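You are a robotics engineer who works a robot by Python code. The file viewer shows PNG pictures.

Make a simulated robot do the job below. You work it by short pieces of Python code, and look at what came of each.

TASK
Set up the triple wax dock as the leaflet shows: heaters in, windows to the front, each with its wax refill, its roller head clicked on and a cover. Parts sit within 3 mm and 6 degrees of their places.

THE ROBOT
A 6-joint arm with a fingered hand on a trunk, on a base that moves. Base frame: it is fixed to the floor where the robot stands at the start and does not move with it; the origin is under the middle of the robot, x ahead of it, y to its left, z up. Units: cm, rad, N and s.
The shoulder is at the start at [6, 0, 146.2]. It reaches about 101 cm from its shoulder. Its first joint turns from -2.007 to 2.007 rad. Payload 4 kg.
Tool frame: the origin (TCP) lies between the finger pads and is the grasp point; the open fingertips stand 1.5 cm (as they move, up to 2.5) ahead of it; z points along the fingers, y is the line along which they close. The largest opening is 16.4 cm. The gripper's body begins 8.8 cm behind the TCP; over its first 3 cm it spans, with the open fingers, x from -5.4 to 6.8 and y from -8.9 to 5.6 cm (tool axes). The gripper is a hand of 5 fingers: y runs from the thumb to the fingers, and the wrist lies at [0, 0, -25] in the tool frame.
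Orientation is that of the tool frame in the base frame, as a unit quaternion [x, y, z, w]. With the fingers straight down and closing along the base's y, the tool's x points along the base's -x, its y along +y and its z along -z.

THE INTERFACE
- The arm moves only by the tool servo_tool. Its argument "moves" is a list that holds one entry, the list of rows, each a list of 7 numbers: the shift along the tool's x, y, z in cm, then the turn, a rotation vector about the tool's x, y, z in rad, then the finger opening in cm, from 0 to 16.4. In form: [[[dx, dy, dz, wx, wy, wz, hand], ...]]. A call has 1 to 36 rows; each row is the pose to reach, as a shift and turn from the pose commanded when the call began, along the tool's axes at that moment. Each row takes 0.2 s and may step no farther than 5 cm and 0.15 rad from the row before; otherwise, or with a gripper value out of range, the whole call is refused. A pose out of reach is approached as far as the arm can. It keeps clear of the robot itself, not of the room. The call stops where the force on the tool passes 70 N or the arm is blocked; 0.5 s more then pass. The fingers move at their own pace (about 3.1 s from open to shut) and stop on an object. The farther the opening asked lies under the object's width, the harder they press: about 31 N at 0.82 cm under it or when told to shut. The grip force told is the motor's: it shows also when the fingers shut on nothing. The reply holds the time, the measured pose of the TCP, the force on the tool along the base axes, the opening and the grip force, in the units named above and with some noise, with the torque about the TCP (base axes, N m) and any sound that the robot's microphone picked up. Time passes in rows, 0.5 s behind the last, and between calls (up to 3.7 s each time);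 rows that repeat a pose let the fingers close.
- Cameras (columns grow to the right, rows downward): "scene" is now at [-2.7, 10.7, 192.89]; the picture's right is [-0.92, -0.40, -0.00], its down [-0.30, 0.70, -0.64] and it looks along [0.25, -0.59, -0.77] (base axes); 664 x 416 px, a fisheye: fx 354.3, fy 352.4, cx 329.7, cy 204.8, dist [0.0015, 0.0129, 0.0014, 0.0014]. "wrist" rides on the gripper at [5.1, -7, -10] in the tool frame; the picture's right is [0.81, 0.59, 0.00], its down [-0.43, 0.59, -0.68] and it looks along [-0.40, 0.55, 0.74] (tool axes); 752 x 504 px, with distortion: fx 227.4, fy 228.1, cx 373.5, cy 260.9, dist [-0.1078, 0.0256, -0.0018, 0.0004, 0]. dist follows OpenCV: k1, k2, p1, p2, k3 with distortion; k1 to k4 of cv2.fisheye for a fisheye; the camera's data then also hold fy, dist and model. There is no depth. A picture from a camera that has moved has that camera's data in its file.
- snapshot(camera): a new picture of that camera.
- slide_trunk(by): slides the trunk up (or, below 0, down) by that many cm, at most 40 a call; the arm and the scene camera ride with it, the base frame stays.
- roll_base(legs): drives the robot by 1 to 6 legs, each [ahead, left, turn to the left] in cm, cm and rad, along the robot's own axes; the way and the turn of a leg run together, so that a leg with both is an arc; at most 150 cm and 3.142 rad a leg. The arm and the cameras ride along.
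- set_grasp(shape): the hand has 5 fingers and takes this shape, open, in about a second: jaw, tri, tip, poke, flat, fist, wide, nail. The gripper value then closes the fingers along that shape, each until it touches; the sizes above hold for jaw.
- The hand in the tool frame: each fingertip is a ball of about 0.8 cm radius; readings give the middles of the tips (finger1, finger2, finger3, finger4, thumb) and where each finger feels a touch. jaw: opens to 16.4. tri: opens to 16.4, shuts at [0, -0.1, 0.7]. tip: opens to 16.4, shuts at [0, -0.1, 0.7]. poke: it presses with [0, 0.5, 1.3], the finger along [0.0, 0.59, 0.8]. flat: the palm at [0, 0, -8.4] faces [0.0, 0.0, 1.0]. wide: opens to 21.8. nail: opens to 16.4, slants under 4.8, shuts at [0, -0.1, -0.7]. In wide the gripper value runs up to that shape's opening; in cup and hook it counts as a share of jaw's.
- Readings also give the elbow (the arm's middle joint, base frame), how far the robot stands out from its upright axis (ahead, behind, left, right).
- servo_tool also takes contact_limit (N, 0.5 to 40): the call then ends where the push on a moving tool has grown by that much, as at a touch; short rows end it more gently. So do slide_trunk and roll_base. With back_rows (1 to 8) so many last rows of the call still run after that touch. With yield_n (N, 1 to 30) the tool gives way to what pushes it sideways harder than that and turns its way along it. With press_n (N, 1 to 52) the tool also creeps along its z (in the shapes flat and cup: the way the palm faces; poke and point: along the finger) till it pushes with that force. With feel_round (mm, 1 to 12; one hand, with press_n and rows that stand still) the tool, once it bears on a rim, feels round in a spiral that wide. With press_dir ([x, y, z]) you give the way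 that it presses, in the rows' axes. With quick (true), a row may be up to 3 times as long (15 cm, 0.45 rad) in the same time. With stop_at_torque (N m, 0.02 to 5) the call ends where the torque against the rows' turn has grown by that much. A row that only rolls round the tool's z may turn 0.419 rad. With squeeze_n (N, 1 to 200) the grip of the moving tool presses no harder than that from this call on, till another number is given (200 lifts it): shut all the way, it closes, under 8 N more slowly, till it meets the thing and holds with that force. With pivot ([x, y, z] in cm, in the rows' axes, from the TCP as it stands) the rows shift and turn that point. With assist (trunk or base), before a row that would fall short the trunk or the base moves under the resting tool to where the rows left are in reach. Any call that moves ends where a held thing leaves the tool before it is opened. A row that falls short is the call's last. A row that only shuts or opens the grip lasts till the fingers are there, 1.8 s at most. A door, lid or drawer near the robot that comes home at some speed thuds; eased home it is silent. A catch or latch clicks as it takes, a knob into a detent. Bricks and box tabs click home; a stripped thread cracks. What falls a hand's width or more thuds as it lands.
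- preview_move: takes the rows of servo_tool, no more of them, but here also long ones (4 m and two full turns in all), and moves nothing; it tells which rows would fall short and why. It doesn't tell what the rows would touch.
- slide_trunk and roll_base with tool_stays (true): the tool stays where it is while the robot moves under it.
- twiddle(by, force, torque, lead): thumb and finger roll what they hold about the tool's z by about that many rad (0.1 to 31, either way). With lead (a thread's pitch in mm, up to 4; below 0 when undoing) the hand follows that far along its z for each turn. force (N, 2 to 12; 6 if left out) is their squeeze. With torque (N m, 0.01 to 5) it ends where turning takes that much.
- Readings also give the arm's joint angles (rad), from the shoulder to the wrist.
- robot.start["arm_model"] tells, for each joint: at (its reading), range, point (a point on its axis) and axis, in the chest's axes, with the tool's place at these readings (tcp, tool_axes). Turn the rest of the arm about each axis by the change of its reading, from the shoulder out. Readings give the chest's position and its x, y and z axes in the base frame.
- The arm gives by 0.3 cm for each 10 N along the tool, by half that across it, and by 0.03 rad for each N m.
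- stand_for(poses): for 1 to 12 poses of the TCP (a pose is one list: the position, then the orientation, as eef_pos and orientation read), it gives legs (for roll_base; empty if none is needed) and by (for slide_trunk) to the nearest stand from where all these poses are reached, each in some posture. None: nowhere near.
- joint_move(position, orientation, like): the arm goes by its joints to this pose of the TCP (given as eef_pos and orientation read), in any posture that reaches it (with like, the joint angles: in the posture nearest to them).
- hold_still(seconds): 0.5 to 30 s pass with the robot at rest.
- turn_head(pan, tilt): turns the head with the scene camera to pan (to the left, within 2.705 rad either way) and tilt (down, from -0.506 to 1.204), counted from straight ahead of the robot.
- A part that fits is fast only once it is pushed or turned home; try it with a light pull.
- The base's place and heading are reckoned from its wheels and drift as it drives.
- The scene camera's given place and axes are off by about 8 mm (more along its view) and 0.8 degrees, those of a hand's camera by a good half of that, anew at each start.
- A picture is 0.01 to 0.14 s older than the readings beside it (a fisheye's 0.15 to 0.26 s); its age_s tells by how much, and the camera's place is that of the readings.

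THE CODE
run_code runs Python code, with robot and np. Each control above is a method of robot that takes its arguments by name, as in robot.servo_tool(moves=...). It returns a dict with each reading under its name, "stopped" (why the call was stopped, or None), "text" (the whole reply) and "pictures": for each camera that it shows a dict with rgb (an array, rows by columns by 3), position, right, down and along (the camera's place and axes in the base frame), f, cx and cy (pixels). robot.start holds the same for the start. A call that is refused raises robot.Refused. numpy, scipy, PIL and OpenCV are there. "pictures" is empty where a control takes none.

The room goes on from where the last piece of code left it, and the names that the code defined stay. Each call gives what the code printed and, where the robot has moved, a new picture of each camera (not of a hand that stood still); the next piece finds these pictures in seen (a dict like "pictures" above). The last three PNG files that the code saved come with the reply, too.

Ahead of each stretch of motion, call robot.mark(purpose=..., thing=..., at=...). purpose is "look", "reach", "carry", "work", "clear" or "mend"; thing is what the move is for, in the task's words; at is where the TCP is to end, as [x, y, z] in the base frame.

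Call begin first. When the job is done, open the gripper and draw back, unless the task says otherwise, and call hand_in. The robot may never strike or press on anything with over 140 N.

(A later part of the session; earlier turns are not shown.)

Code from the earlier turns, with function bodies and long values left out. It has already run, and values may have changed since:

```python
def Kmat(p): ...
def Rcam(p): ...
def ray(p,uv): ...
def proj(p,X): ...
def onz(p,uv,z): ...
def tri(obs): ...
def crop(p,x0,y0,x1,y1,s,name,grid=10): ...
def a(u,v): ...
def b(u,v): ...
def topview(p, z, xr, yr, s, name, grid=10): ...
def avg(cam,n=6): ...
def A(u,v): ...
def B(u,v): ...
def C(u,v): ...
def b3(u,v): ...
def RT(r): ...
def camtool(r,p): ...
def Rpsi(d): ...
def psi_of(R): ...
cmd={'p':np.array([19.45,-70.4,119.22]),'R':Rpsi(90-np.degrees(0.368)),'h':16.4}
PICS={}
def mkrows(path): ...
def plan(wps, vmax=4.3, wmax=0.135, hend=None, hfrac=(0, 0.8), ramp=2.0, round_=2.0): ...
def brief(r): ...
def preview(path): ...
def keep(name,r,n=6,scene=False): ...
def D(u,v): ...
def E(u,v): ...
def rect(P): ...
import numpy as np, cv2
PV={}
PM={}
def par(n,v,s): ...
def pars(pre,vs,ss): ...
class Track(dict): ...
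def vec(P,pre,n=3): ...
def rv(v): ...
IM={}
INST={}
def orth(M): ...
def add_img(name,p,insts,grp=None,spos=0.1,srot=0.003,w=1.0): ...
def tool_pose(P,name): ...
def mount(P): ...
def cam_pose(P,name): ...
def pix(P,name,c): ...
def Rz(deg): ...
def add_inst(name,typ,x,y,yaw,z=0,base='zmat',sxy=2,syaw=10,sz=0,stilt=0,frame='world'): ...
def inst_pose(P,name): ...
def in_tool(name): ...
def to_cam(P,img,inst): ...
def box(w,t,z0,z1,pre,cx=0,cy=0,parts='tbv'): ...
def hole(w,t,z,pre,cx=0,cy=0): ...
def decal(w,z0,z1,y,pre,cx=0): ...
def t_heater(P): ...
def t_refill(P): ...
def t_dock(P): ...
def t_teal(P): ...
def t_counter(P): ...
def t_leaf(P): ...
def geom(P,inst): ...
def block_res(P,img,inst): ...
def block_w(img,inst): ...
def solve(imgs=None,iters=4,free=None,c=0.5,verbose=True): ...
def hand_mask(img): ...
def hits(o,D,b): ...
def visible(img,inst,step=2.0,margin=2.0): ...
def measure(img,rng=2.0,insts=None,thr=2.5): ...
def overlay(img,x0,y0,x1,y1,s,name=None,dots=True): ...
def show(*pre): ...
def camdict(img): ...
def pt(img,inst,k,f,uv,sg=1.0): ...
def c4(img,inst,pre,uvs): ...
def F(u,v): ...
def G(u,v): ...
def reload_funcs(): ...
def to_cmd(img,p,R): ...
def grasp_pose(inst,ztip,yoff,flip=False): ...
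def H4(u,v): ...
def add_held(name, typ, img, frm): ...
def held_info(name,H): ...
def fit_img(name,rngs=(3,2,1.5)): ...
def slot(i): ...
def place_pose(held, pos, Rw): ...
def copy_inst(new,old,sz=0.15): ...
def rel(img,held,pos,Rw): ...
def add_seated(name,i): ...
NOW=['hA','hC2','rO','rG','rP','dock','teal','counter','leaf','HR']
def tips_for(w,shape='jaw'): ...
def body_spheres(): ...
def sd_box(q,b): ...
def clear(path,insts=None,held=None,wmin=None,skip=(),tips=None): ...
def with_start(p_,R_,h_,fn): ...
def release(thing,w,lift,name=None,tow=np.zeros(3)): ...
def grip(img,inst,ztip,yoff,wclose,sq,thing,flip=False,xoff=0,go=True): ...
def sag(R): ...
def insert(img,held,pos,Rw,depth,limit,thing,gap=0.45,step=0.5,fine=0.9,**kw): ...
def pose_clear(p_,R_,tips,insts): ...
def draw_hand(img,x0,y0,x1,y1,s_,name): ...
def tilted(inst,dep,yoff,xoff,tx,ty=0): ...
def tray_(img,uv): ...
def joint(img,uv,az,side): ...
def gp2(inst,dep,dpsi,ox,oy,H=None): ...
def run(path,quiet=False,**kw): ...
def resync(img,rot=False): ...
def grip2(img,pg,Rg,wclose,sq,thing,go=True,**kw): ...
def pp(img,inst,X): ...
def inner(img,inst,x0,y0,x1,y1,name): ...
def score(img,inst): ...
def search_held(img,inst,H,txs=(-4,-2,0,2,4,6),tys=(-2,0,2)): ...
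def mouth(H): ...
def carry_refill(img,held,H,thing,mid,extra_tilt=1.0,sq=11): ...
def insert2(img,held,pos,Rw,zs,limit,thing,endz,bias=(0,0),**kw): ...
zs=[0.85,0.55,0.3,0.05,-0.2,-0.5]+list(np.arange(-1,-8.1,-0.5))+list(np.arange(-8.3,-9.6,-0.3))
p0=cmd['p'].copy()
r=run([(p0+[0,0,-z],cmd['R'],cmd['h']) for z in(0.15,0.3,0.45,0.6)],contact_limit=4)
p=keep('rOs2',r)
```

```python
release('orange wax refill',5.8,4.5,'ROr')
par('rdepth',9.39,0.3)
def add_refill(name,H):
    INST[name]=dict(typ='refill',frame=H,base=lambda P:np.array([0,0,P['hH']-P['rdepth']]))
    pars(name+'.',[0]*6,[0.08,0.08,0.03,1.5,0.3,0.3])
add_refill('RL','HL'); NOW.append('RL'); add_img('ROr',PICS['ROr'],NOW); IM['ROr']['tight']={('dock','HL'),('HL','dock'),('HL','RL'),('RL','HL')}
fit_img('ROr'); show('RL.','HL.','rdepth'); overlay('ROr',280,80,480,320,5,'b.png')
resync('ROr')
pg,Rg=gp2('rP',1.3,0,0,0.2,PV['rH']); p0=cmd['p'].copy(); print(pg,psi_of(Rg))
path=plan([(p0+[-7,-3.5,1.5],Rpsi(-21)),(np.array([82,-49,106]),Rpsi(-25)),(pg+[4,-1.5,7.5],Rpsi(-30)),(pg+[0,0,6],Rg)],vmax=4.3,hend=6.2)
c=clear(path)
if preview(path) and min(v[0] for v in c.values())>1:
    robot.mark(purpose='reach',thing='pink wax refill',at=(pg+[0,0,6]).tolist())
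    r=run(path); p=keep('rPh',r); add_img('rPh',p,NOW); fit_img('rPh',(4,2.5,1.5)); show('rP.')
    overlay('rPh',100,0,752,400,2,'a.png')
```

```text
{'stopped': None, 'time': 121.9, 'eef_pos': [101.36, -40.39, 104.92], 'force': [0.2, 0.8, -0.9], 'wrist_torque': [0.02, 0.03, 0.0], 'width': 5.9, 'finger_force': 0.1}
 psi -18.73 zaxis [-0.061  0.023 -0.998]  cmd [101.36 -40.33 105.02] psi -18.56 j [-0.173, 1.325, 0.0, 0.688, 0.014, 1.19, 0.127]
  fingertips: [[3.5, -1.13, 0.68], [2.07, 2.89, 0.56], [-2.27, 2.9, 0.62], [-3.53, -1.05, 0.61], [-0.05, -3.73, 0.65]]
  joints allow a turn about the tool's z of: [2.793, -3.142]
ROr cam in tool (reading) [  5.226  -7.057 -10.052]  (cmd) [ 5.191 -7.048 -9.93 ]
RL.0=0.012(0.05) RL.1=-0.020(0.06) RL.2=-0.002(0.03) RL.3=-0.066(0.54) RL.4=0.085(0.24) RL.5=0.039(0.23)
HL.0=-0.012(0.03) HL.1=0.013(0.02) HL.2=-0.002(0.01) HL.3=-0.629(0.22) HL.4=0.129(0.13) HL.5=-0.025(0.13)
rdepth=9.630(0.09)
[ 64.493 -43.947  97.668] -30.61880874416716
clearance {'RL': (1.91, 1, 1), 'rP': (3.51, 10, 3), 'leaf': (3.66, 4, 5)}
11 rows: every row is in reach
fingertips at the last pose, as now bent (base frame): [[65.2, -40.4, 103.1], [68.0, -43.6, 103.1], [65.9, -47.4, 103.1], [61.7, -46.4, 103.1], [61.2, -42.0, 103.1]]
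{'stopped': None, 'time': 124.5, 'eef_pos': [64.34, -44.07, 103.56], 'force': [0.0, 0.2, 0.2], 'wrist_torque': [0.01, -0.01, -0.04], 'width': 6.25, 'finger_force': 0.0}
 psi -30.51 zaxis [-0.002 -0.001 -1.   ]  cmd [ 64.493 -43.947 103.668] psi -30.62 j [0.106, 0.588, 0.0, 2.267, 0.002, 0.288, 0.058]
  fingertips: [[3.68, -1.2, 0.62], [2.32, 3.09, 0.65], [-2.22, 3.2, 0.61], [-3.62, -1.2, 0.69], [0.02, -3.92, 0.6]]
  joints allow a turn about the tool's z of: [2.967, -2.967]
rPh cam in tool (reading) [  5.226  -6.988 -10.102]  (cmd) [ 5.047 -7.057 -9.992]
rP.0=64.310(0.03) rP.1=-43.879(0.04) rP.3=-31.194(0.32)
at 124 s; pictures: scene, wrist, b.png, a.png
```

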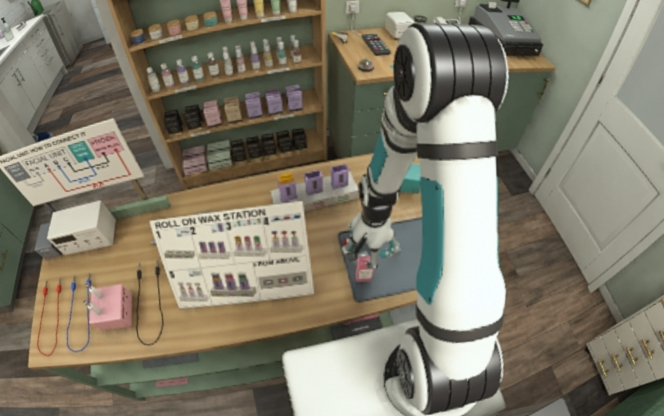

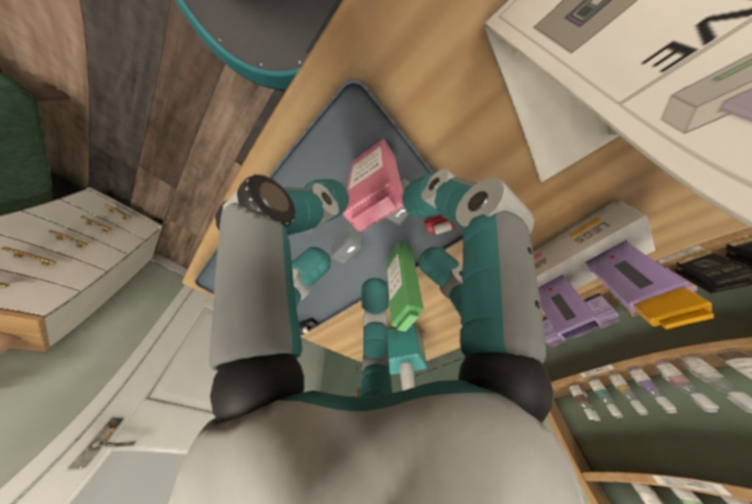

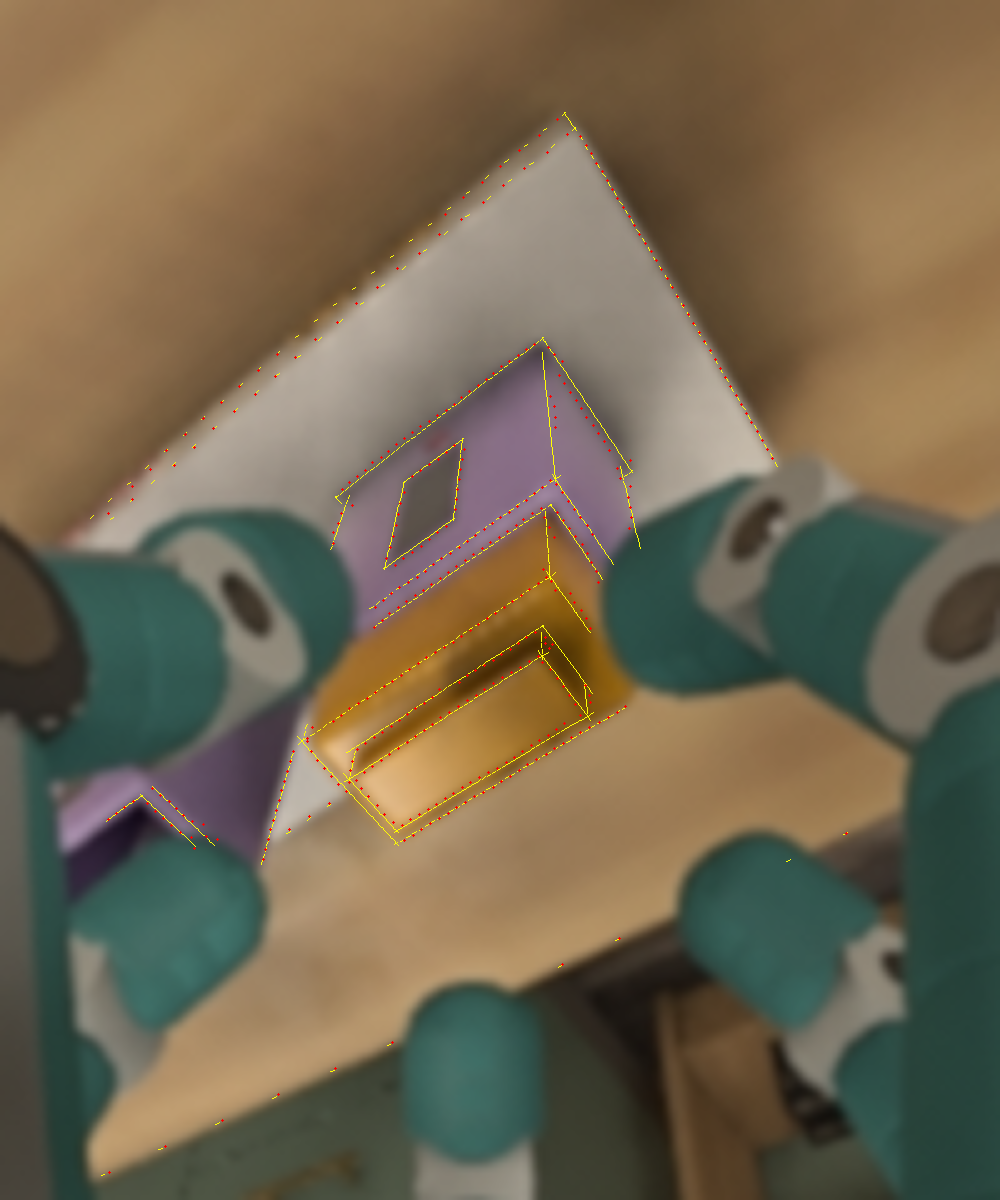

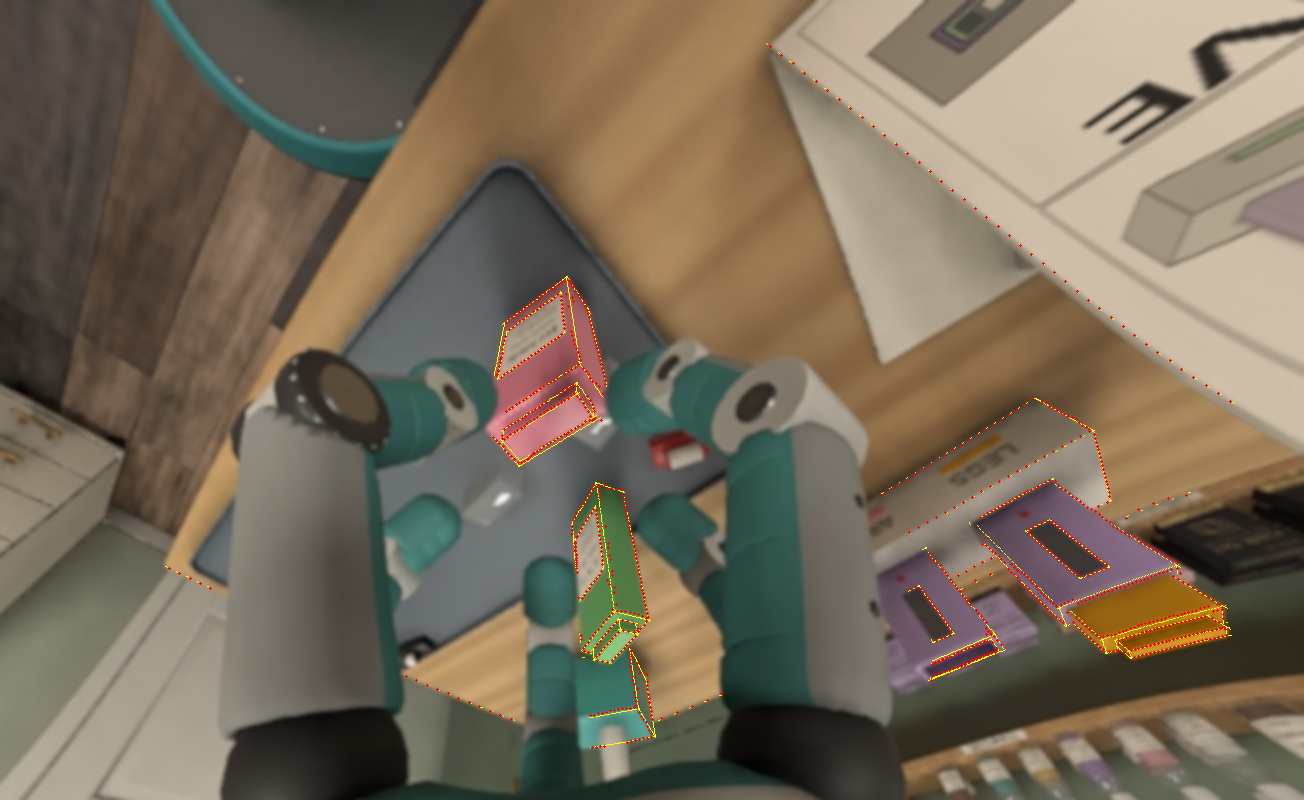

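```python
show('rdepth','RL.2')
def pick_refill(img,inst,thing,name):
    pg,Rg=gp2(inst,1.2,0,0,0.2,PV['rH'])
    r=grip2(img,pg,Rg,2.2,7,thing); p=keep(name,r); NOW.remove(inst)
    add_img(name,p,NOW); fit_img(name,(3,1.5)); add_held(inst+'_1','refill',name,inst); IM[name]['insts'].append(inst+'_1')
    search_held(name,inst+'_1',PV['rH'],(-2,0,2,4,6),(-1.5,0,1.5)); fit_img(name,(2,1.5)); held_info(inst+'_1',PV['rH'])
    overlay(name,280,120,480,320,5,'a.png')
pick_refill('rPh','rP','pink wax refill','rPg')
```

```text
rdepth=9.701(0.04)
RL.2=-0.003(0.03)
clearance {'rP': (0.57, 3, 3)}
7 rows: every row is in reach
fingertips at the last pose, as now bent (base frame): [[65.3, -40.1, 97.2], [68.3, -43.5, 97.3], [65.9, -47.4, 97.2], [61.5, -46.4, 97.1], [61.1, -41.9, 97.2]]
{'stopped': None, 'time': 130.9, 'eef_pos': [64.44, -43.97, 97.88], 'force': [-0.7, -0.3, -0.9], 'wrist_torque': [0.01, -0.01, 0.01], 'width': 4.05, 'finger_force': 7.0}
 psi -31.43 zaxis [ 0.005  0.003 -1.   ]  cmd [ 64.52  -43.913  97.862] psi -31.25 j [0.106, 0.759, 0.0, 2.21, 0.035, 0.168, 0.042]
  mean force: [0.06, 0.01, -0.81]
  fingertips: [[2.91, -0.87, 0.62], [1.27, 1.81, 0.35], [-1.27, 1.87, 0.44], [-2.9, -0.79, 0.73], [-0.01, -2.23, 0.37]]
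  touch: [[2.31, -0.92, 0.61], [1.29, 1.07, 0.41], [-1.39, 1.29, 0.41], [-2.29, -0.8, 0.7], -]
  joints allow a turn about the tool's z of: [2.967, -3.142]
rPg cam in tool (reading) [ 5.22  -7.009 -9.943]  (cmd) [ 5.119 -7.043 -9.971]
[(115, [-0.6, 1.7, -0.0]), (89, [-0.6, 3.7, -0.6]), (86, [-0.3, 2.0, 0.4]), (84, [0.8, -1.1, -0.0]), (81, [-0.1, 4.8, -0.9]), (77, [-0.4, 3.8, -0.2])]
rP_1 bottom [-0.06   0.209 11.586] top [-0.047 -0.092 -0.482] yaw -0.50 tilt x 1.43 y -0.05 sd [np.float64(0.04), np.float64(0.04), np.float64(0.06), np.float64(0.41), np.float64(0.19), np.float64(0.13)]
at 134 s; pictures: scene, wrist, a.png
```

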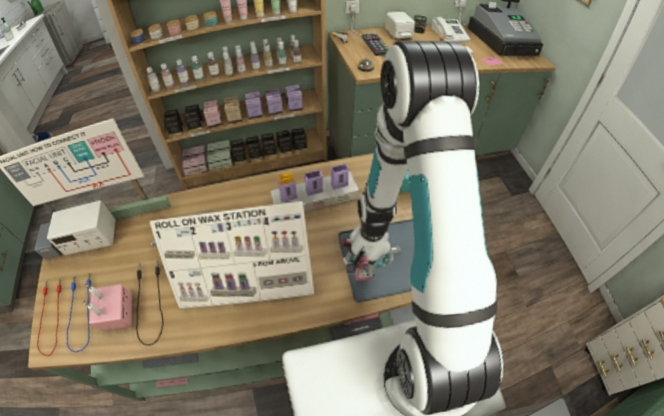

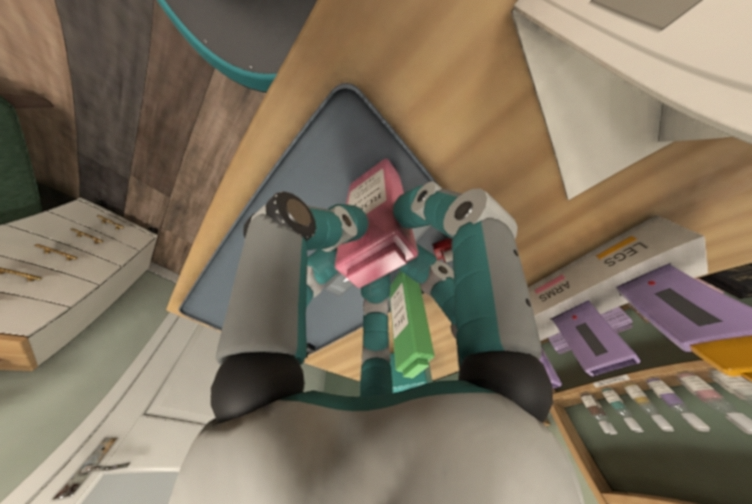

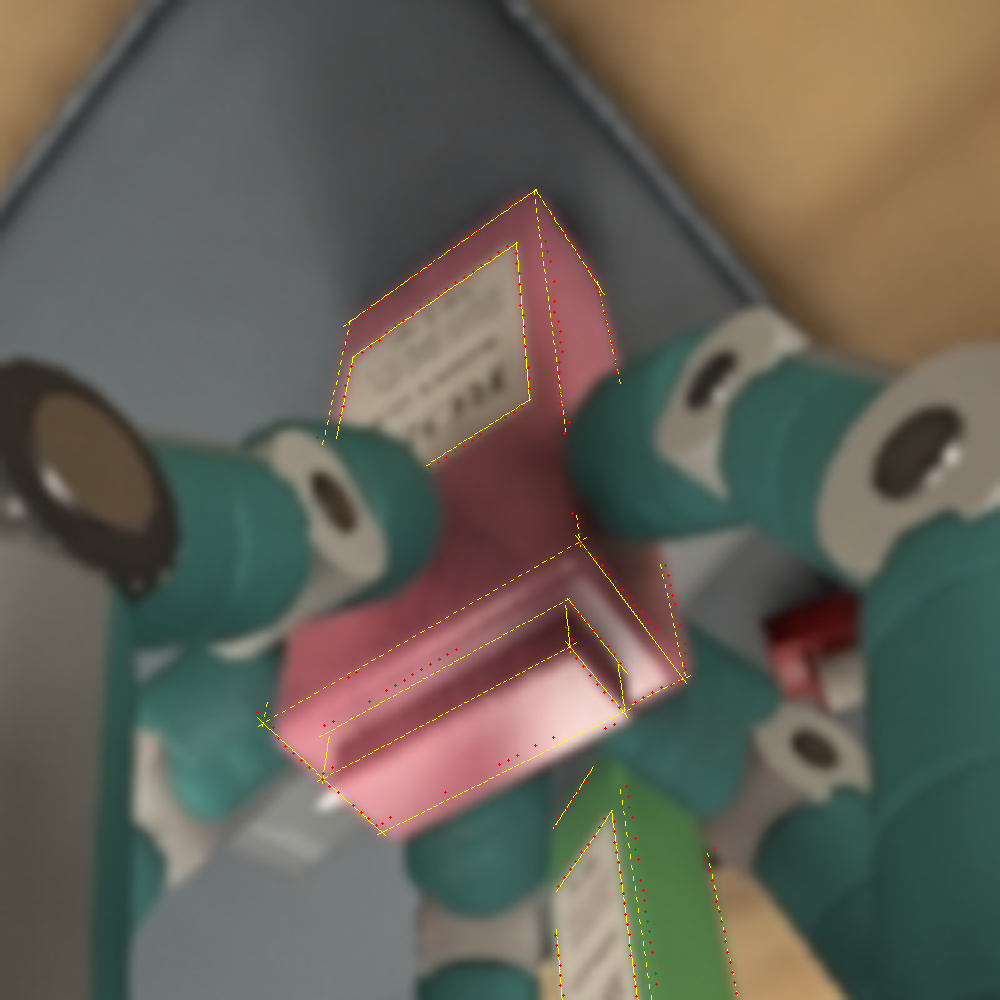

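```python
def search_held(img,inst,H,txs=(-2,0,2,4),tys=(-1.5,0,1.5),tops=((0,0,0),(0,0.2,0),(0,-0.2,0),(0.2,0,0),(-0.2,0,0),(0,0,-0.25),(0,0,0.25))):
    free=lambda k:k.startswith(inst+'.')
    def setv(v):
        for i in range(6): PV[inst+'.%d'%i]=v[i]
    def local():
        for rng in(2.5,1.5):
            measure(img,rng,[inst]); solve([img],2,free=free,verbose=False)
        return score(img,inst),vec(PV,inst+'.',6)
    v0=vec(PV,inst+'.',6); R,t=inst_pose(PV,inst); top=t+R[:,2]*H; res=[]
    for tx in txs:
        for ty in tys:
            v=v0+[0,0,0,0,tx,ty]; setv(v); R,_=inst_pose(PV,inst); v[:3]=top-R[:,2]*H; setv(v); res.append(local())
    res.sort(key=lambda q:-q[0]); v0=res[0][1]
    for d in tops:   # keep the foot, shift the top
        setv(v0+[0,0,d[2],0,-np.degrees(d[1]/H),-np.degrees(d[0]/H)]); res.append(local())
    res.sort(key=lambda q:-q[0]); print([(round(q[0]),q[1].round(2).tolist()) for q in res[:3]])
    setv(res[0][1])
    for i in(0,1,3,4,5): PM[inst+'.%d'%i]=res[0][1][i]
search_held('rPg','rP_1',PV['rH'],(0,),(0,)); fit_img('rPg',(2,1.5)); held_info('rP_1',PV['rH']); overlay('rPg',280,120,480,320,5,'b.png')
r=carry_refill('rPg','rP_1','HM','pink wax refill',np.array([83,-49.5]),extra_tilt=1.3)
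if r:
    p=keep('rPp',r); copy_inst('rP_2','rP_1',0.08); add_img('rPp',p,NOW); fit_img('rPp',(3,1.5)); IM['rPp']['insts'].append('rP_2')
    search_held('rPp','rP_2',PV['rH']); fit_img('rPp',(2,1.5,1.5)); held_info('rP_2',PV['rH']); rel('rPp','rP_2',*mouth('HM'))
    overlay('rPp',280,80,480,320,5,'a.png')
```

```text
[(168, [-0.06, 0.16, 11.54, 0.7, 0.73, -0.22]), (165, [-0.06, 0.17, 11.55, 0.67, 0.73, -0.19]), (161, [-0.06, 0.17, 11.54, 0.78, 0.85, -0.31])]
rP_1 bottom [-0.059  0.164 11.546] top [-0.012  0.013 -0.522] yaw 0.74 tilt x 0.72 y -0.23 sd [np.float64(0.04), np.float64(0.04), np.float64(0.05), np.float64(0.32), np.float64(0.15), np.float64(0.13)]
[ 98.419 -48.882 111.419] -18.53021961163131 [-0.009  0.006 -1.   ] [-0.025  0.01  -1.   ]
clearance {'HM': (1.13, 11, 5), 'tray': (1.72, 0), 'HR': (3.98, 10, 7)}
14 rows: every row is in reach
fingertips at the last pose, as now bent (base frame): [[98.4, -45.8, 110.9], [100.4, -48.2, 111.0], [99.6, -50.6, 111.0], [96.7, -51.2, 110.8], [96.2, -48.1, 111.1]]
{'stopped': None, 'time': 139.8, 'eef_pos': [98.38, -48.75, 111.42], 'force': [0.1, 0.4, -0.8], 'wrist_torque': [0.02, 0.02, 0.01], 'width': 4.06, 'finger_force': 10.7}
 psi -18.23 zaxis [-0.024  0.01  -1.   ]  cmd [ 98.447 -48.836 111.467] psi -18.23 j [-0.051, 1.131, 0.0, 0.888, 0.003, 1.145, 0.002]
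  fingertips: [[2.91, -0.87, 0.62], [1.18, 1.73, 0.27], [-1.22, 1.74, 0.32], [-2.83, -0.76, 0.61], [0.07, -2.05, 0.26]]
  touch: [[2.33, -0.91, 0.57], [1.17, 1.12, 0.29], [-1.25, 1.09, 0.19], [-2.32, -0.82, 0.6], [-0.01, -1.28, 0.17]]
  joints allow a turn about the tool's z of: [2.967, -2.967]
rPp cam in tool (reading) [  5.064  -6.801 -10.019]  (cmd) [ 5.124 -6.896 -9.965]
[(160, [-0.06, 0.52, 11.52, 0.59, 2.73, -0.28]), (160, [-0.06, 0.52, 11.5, 0.75, 2.85, -0.31]), (159, [-0.05, 0.52, 11.5, 0.79, 2.87, -0.3])]
rP_2 bottom [-0.053  0.519 11.503] top [ 0.002 -0.089 -0.55 ] yaw 0.80 tilt x 2.88 y -0.30 sd [np.float64(0.04), np.float64(0.04), np.float64(0.04), np.float64(0.33), np.float64(0.15), np.float64(0.13)]
held underside vs target: offset [-0.104  0.128  1.159] turn deg [ 1.204 -0.157  0.228]
at 140 s; pictures: scene, wrist, b.png, a.png
```

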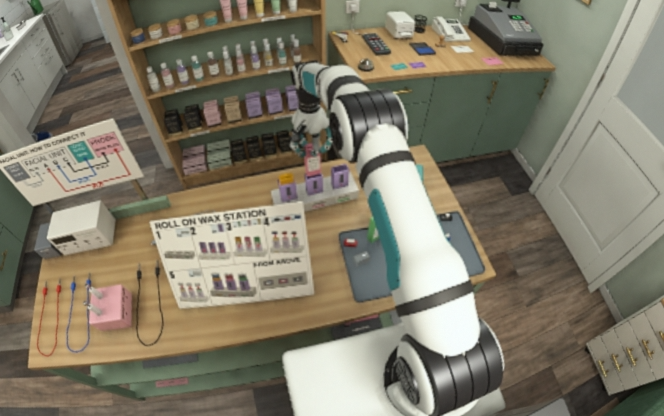

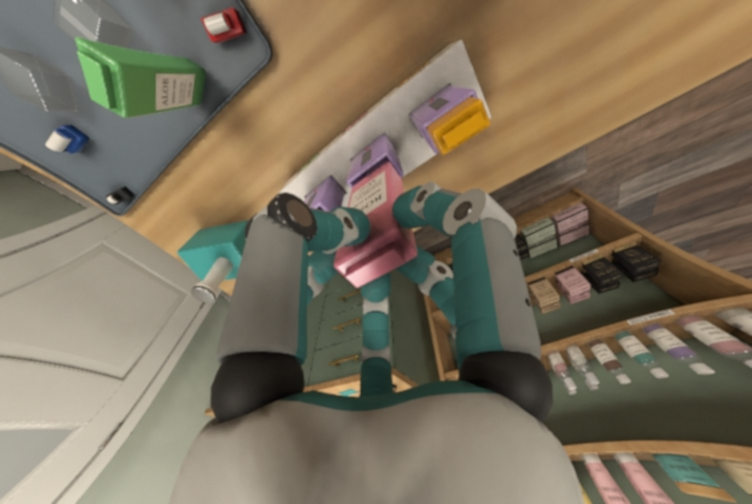

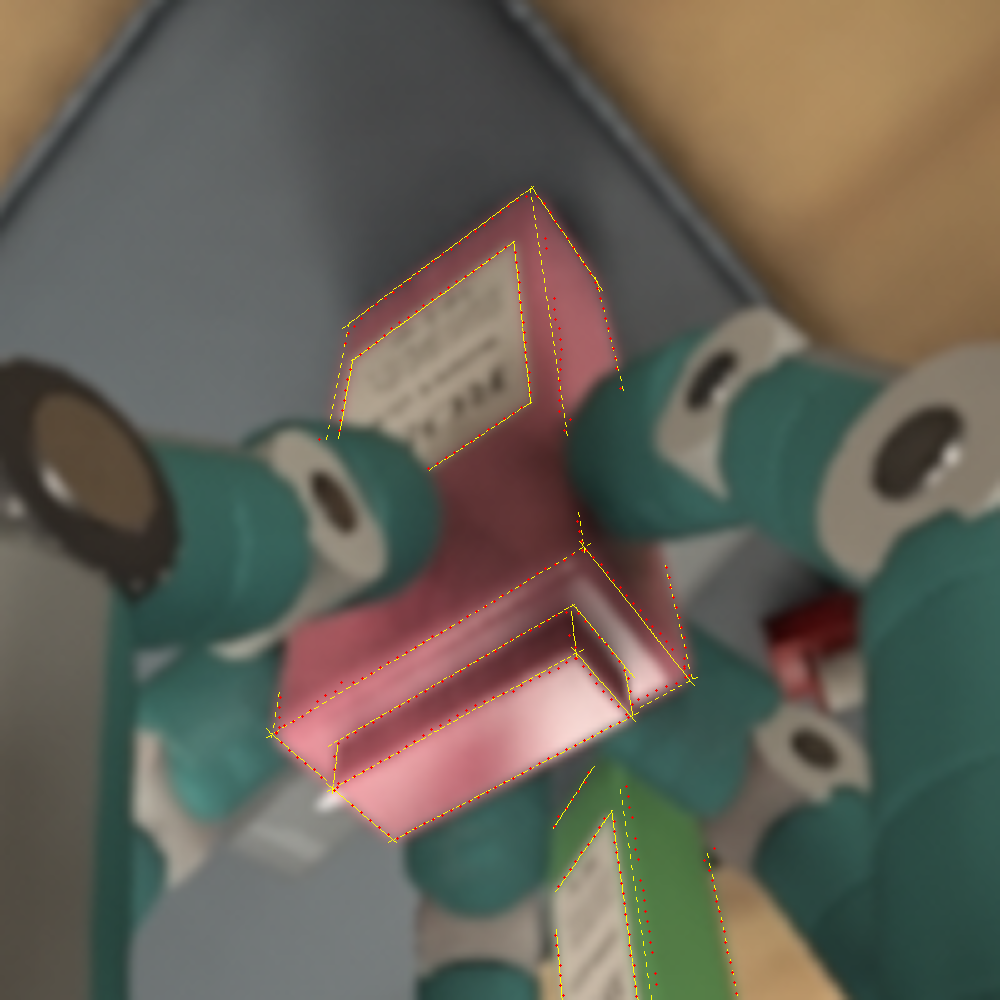

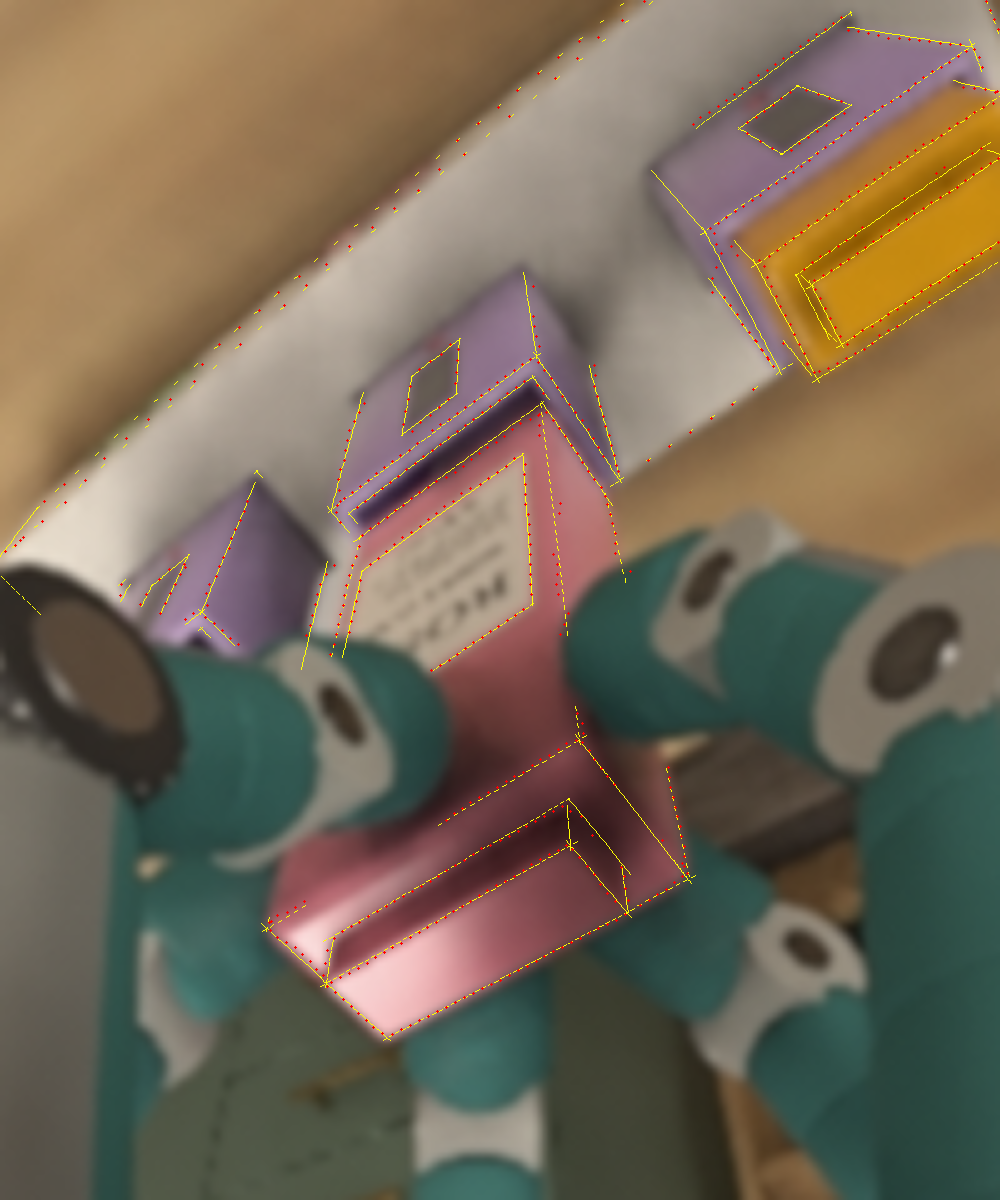

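```python
zs=[0.9,0.6,0.3,0.05,-0.2,-0.5]+list(np.arange(-1,-9.1,-0.5))+list(np.arange(-9.3,-10.3,-0.25))
r=insert2('rPp','rP_2',*mouth('HM'),zs,4,'pink wax refill',-9.7); p=keep('rPs',r)
copy_inst('rP_3','rP_2',0.08); add_img('rPs',p,NOW+['rP_3']); IM['rPs']['tight']={('HM','rP_3')}
fit_img('rPs'); held_info('rP_3',PV['rH']); rel('rPs','rP_3',*mouth('HM'));
```

```text
27 rows: every row is in reach
fingertips at the last pose, as now bent (base frame): [[98.5, -46.0, 99.7], [100.4, -48.4, 99.9], [99.7, -50.7, 99.9], [96.8, -51.4, 99.7], [96.5, -48.4, 100.1]]
{'stopped': "stopped in row 27: the force on the tool changed by as much as was asked; the commanded pose now lies on the row's line, as far along as the tool got", 'time': 146.0, 'eef_pos': [98.53, -49.12, 100.48], 'force': [0.6, 0.2, 1.1], 'wrist_torque': [-0.03, -0.03, -0.03], 'width': 4.03, 'finger_force': 11.4}
 psi -18.39 zaxis [-0.04   0.018 -0.999]  cmd [ 98.53 -49.12 100.48] psi -18.46 j [-0.047, 1.374, 0.0, 0.714, 0.007, 1.094, -0.003]
  fingertips: [[2.91, -0.87, 0.62], [1.23, 1.63, 0.23], [-1.18, 1.56, 0.3], [-2.81, -0.95, 0.59], [0.07, -2.05, 0.26]]
  touch: [[2.36, -0.95, 0.61], [1.18, 1.11, 0.3], [-1.19, 1.08, 0.35], [-2.31, -0.79, 0.62], [0.03, -1.3, 0.17]]
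  joints allow a turn about the tool's z of: [2.967, -2.967]
  stopped in row 27: the force on the tool changed by as much as was asked; the commanded pose now lies on the row's line, as far along as the tool got
 sunk by 9.80
rPs cam in tool (reading) [ 5.292 -6.91  -9.995]  (cmd) [ 5.282 -6.956 -9.969]
rP_3 bottom [-0.008  0.215 11.491] top [ 0.019 -0.132 -0.577] yaw 0.33 tilt x 1.65 y -0.14 sd [np.float64(0.13), np.float64(0.24), np.float64(0.05), np.float64(0.48), np.float64(1.02), np.float64(0.55)]
held underside vs target: offset [ 0.014 -0.136 -9.756] turn deg [-0.902  0.259 -0.238]
at 146 s; pictures: scene, wrist
```

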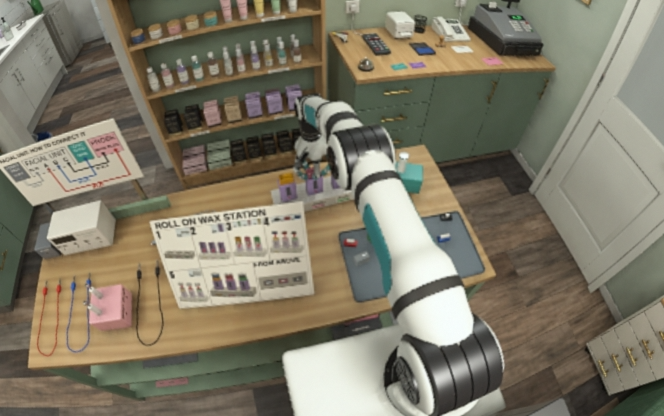

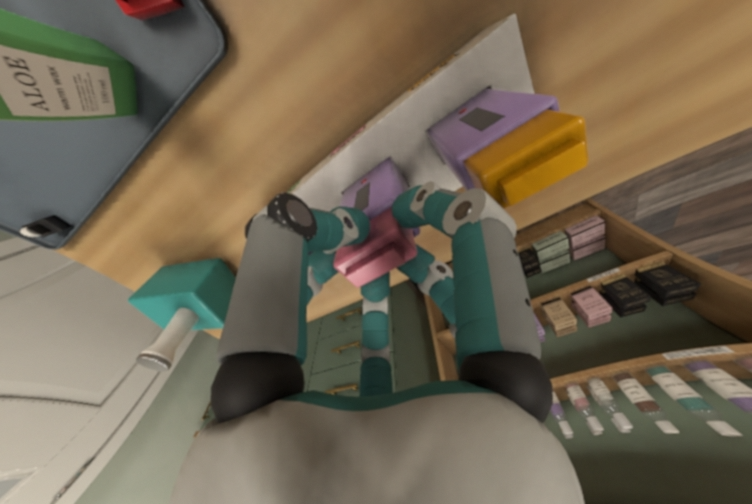

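```python
release('pink wax refill',5.8,4.5,'RPr')
add_refill('RM','HM'); NOW.append('RM'); add_img('RPr',PICS['RPr'],NOW); IM['RPr']['tight']={('dock','HM'),('HM','dock'),('HM','RM'),('RM','HM')}
fit_img('RPr'); show('RM.','HM.','rdepth')
resync('RPr')
pg,Rg=gp2('rG',1.2,0,0,0.2,PV['rH']); p0=cmd['p'].copy(); print(pg,psi_of(Rg))
path=plan([(p0+[-6,-1.5,1.2],Rpsi(-14)),(pg+[5,1.3,7.3],Rpsi(-1)),(pg+[0,0,6],Rg)],vmax=4.3,hend=6.2)
c=clear(path)
if preview(path) and min(v[0] for v in c.values())>1:
    robot.mark(purpose='reach',thing='green wax refill',at=(pg+[0,0,6]).tolist())
    r=run(path); p=keep('rGh',r); add_img('rGh',p,NOW); fit_img('rGh',(4,2.5,1.5)); show('rG.')
    overlay('rGh',100,0,752,400,2,'a.png')
```

```text
{'stopped': None, 'time': 148.4, 'eef_pos': [98.41, -48.94, 105.14], 'force': [0.3, -0.4, 0.1], 'wrist_torque': [0.0, 0.04, 0.04], 'width': 5.95, 'finger_force': 0.2}
 psi -18.22 zaxis [-0.037  0.02  -0.999]  cmd [ 98.53 -49.12 104.98] psi -18.46 j [-0.047, 1.267, 0.0, 0.798, 0.009, 1.117, -0.003]
  fingertips: [[3.61, -1.19, 0.67], [2.23, 3.03, 0.66], [-2.17, 2.99, 0.59], [-3.56, -1.14, 0.49], [0.0, -3.69, 0.56]]
  joints allow a turn about the tool's z of: [2.967, -2.967]
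RPr cam in tool (reading) [ 5.119 -6.88  -9.965]  (cmd) [  5.19   -7.142 -10.09 ]
RM.0=0.008(0.05) RM.1=0.010(0.05) RM.2=0.003(0.03) RM.3=-0.153(0.54) RM.4=-0.025(0.23) RM.5=0.071(0.23)
HM.0=-0.039(0.02) HM.1=-0.007(0.02) HM.2=0.001(0.01) HM.3=-0.113(0.19) HM.4=0.089(0.12) HM.5=-0.088(0.11)
rdepth=9.696(0.04)
[ 74.079 -55.713  97.751] 1.4718995617844617
clearance {'RM': (2.09, 1, 1), 'rG': (3.61, 7, 0), 'RL': (3.84, 0, 0)}
8 rows: every row is in reach
fingertips at the last pose, as now bent (base frame): [[72.7, -52.2, 103.0], [76.9, -53.5, 102.9], [77.0, -57.9, 103.0], [73.0, -59.3, 103.0], [70.3, -55.9, 103.0]]
{'stopped': None, 'time': 151.0, 'eef_pos': [73.93, -56.02, 103.65], 'force': [-0.2, -0.6, 0.0], 'wrist_torque': [0.0, -0.01, 0.01], 'width': 6.25, 'finger_force': 0.1}
 psi 1.30 zaxis [ 0.    -0.003 -1.   ]  cmd [ 74.079 -55.713 103.751] psi 1.47 j [0.225, 0.791, 0.0, 1.805, -0.003, 0.543, -0.613]
  fingertips: [[3.77, -1.13, 0.63], [2.32, 3.11, 0.74], [-2.18, 3.04, 0.6], [-3.66, -1.17, 0.72], [0.03, -3.91, 0.6]]
  joints allow a turn about the tool's z of: [3.491, -2.269]
rGh cam in tool (reading) [ 5.188 -6.844 -9.834]  (cmd) [ 4.934 -6.984 -9.719]
rG.0=73.885(0.03) rG.1=-55.722(0.03) rG.3=1.479(0.13)
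at 151 s; pictures: scene, wrist, a.png
```

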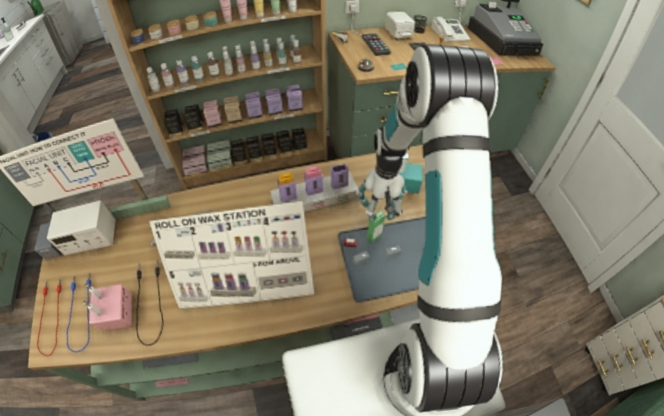

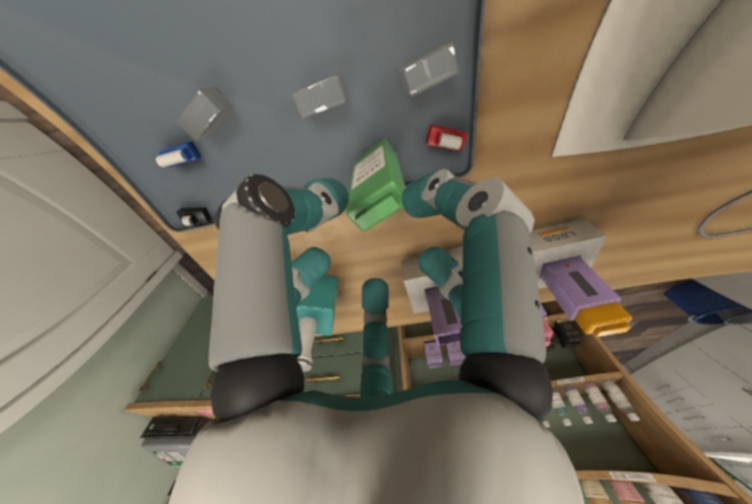

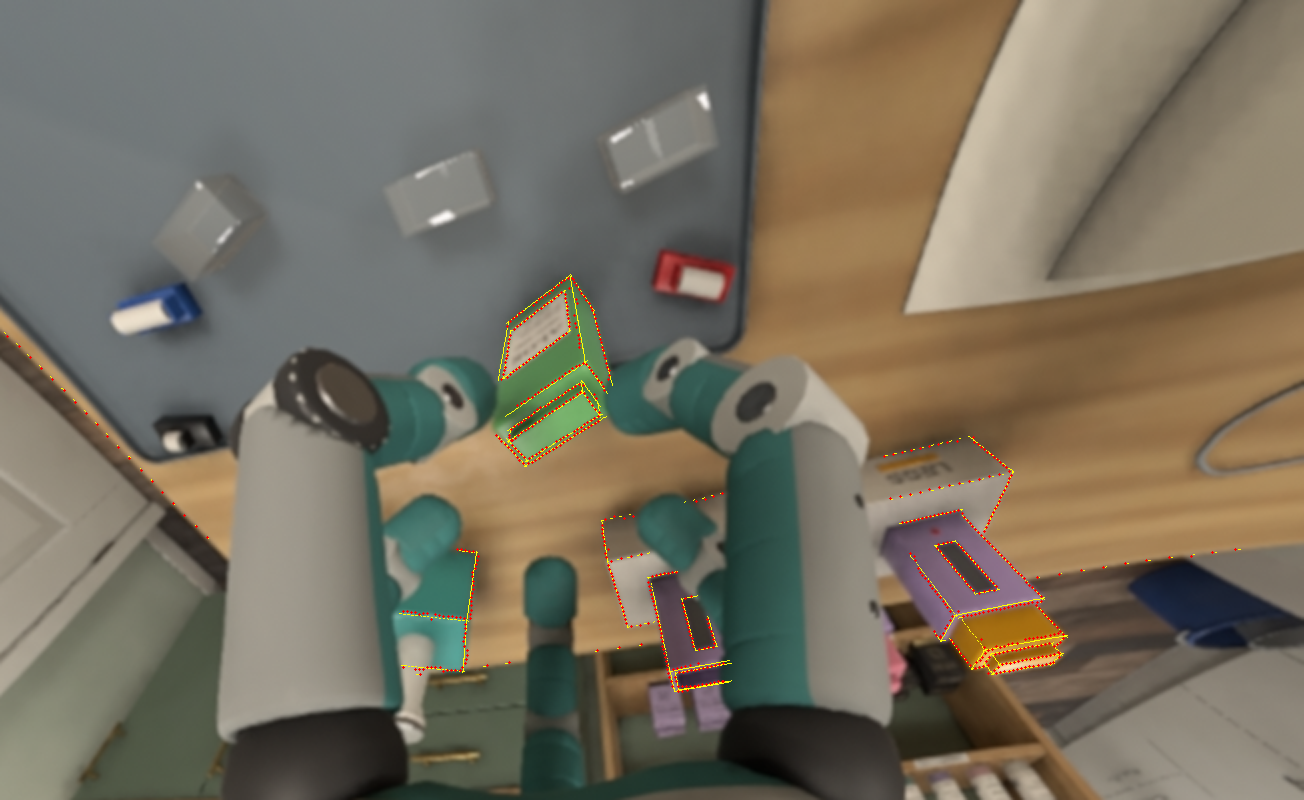

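```python
pick_refill('rGh','rG','green wax refill','rGg')
```

```text
clearance {'rG': (0.58, 4, 0)}
7 rows: every row is in reach
fingertips at the last pose, as now bent (base frame): [[72.8, -51.8, 97.2], [77.1, -53.1, 97.1], [77.3, -57.6, 97.2], [73.0, -59.2, 97.1], [70.2, -55.6, 97.2]]
{'stopped': None, 'time': 154.0, 'eef_pos': [74.14, -55.49, 98.07], 'force': [0.3, -1.0, 0.2], 'wrist_torque': [0.05, -0.02, -0.01], 'width': 2.89, 'finger_force': 5.0}
 psi 1.62 zaxis [-0.003  0.003 -1.   ]  cmd [ 74.189 -55.459  97.957] psi 1.72 j [0.218, 0.922, 0.0, 1.752, 0.003, 0.469, -0.618]
  mean force: [-0.14, -0.41, 0.6]
  fingertips: [[2.84, -0.92, 0.79], [1.05, 1.58, 0.71], [-1.02, 1.72, 0.56], [-2.95, -0.92, 0.87], [-0.04, -2.03, 0.65]]
  touch: [[2.28, -0.9, 0.83], [1.14, 1.02, 0.72], [-1.07, 0.96, 0.62], [-2.42, -0.94, 0.82], [-0.08, -1.45, 0.63]]
  joints allow a turn about the tool's z of: [3.491, -2.269]
rGg cam in tool (reading) [ 5.086 -6.937 -9.846]  (cmd) [ 5.075 -6.969 -9.962]
[(157, [-0.12, -0.1, 11.6, 0.46, 0.49, -0.42]), (122, [-0.12, -0.09, 11.68, 0.87, 0.24, 0.03]), (96, [-0.09, -0.09, 11.65, 0.8, 0.42, 0.67])]
rG_1 bottom [-0.119 -0.107 11.599] top [-0.03  -0.212 -0.473] yaw 0.46 tilt x 0.49 y -0.42 sd [np.float64(0.04), np.float64(0.04), np.float64(0.05), np.float64(0.34), np.float64(0.16), np.float64(0.13)]
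at 154 s; pictures: scene, wrist, a.png
```

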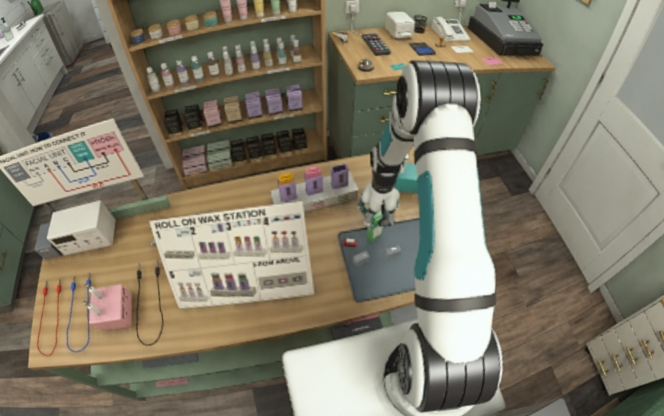

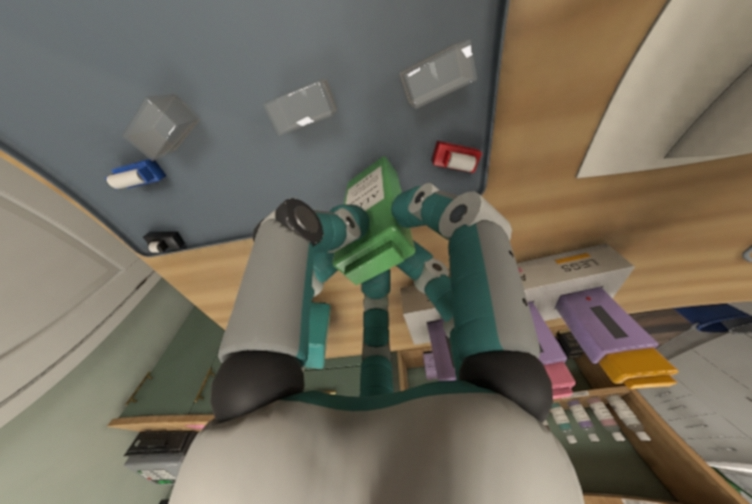

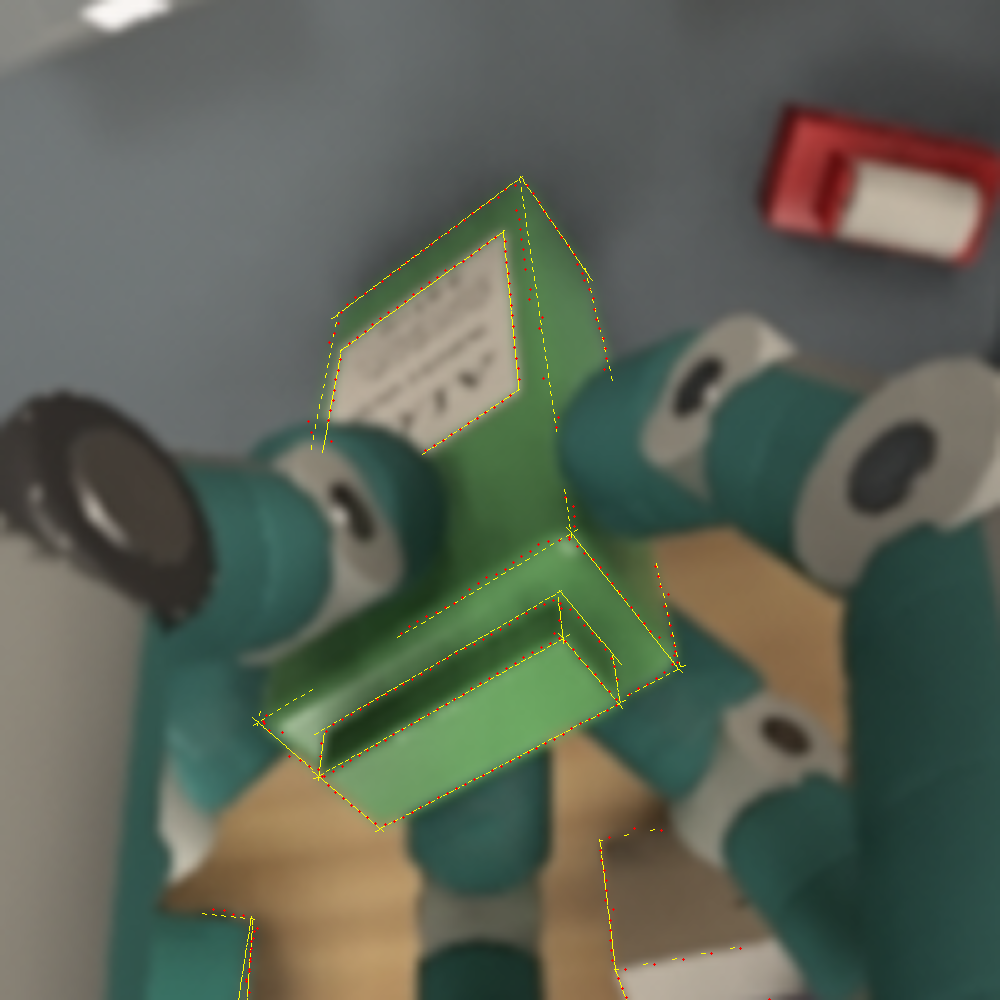

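```python
r=carry_refill('rGg','rG_1','HR','green wax refill',None,extra_tilt=0.5,sq=10)
if r:
    p=keep('rGp',r); copy_inst('rG_2','rG_1',0.1); add_img('rGp',p,NOW); fit_img('rGp',(3,1.5)); IM['rGp']['insts'].append('rG_2')
    search_held('rGp','rG_2',PV['rH']); fit_img('rGp',(2,1.5,1.5)); held_info('rG_2',PV['rH']); rel('rGp','rG_2',*mouth('HR'))
    overlay('rGp',280,80,480,320,5,'a.png')
```

```text
[ 95.98  -57.623 111.439] -17.44102795989411 [-0.008  0.011 -1.   ] [-0.007  0.012 -1.   ]
clearance {'HR': (1.18, 8, 7), 'tray': (1.8, 0)}
11 rows: every row is in reach
fingertips at the last pose, as now bent (base frame): [[95.9, -54.7, 110.7], [97.8, -57.1, 110.7], [97.2, -59.2, 110.8], [94.2, -60.2, 110.6], [94.0, -57.1, 110.8]]
{'stopped': None, 'time': 156.8, 'eef_pos': [95.83, -57.87, 111.51], 'force': [0.0, -0.1, -0.9], 'wrist_torque': [-0.01, 0.0, -0.02], 'width': 3.06, 'finger_force': 9.4}
 psi -17.31 zaxis [-0.005  0.011 -1.   ]  cmd [ 95.995 -57.609 111.519] psi -17.35 j [0.08, 1.161, 0.0, 0.831, 0.01, 1.159, -0.148]
  fingertips: [[2.72, -0.96, 0.74], [1.19, 1.52, 0.62], [-1.18, 1.58, 0.5], [-2.76, -0.97, 0.8], [0.0, -2.03, 0.52]]
  touch: [[2.17, -0.92, 0.72], [1.12, 0.98, 0.59], [-1.12, 0.99, 0.45], [-2.42, -0.88, 0.78], [0.09, -1.43, 0.48]]
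  joints allow a turn about the tool's z of: [3.142, -2.793]
rGp cam in tool (reading) [  5.279  -6.888 -10.036]  (cmd) [  4.984  -6.994 -10.01 ]
[(153, [-0.06, 0.14, 11.63, 0.23, 1.63, 0.08]), (151, [-0.06, 0.13, 11.64, 0.25, 1.56, 0.06]), (150, [-0.07, 0.14, 11.62, 0.03, 1.75, -0.02])]
rG_2 bottom [-0.062  0.139 11.628] top [-0.08  -0.206 -0.437] yaw 0.18 tilt x 1.64 y 0.08 sd [np.float64(0.04), np.float64(0.03), np.float64(0.04), np.float64(0.34), np.float64(0.15), np.float64(0.13)]
held underside vs target: offset [0.059 0.259 1.141] turn deg [ 1.132  0.523 -0.248]
at 157 s; pictures: scene, wrist, a.png
```

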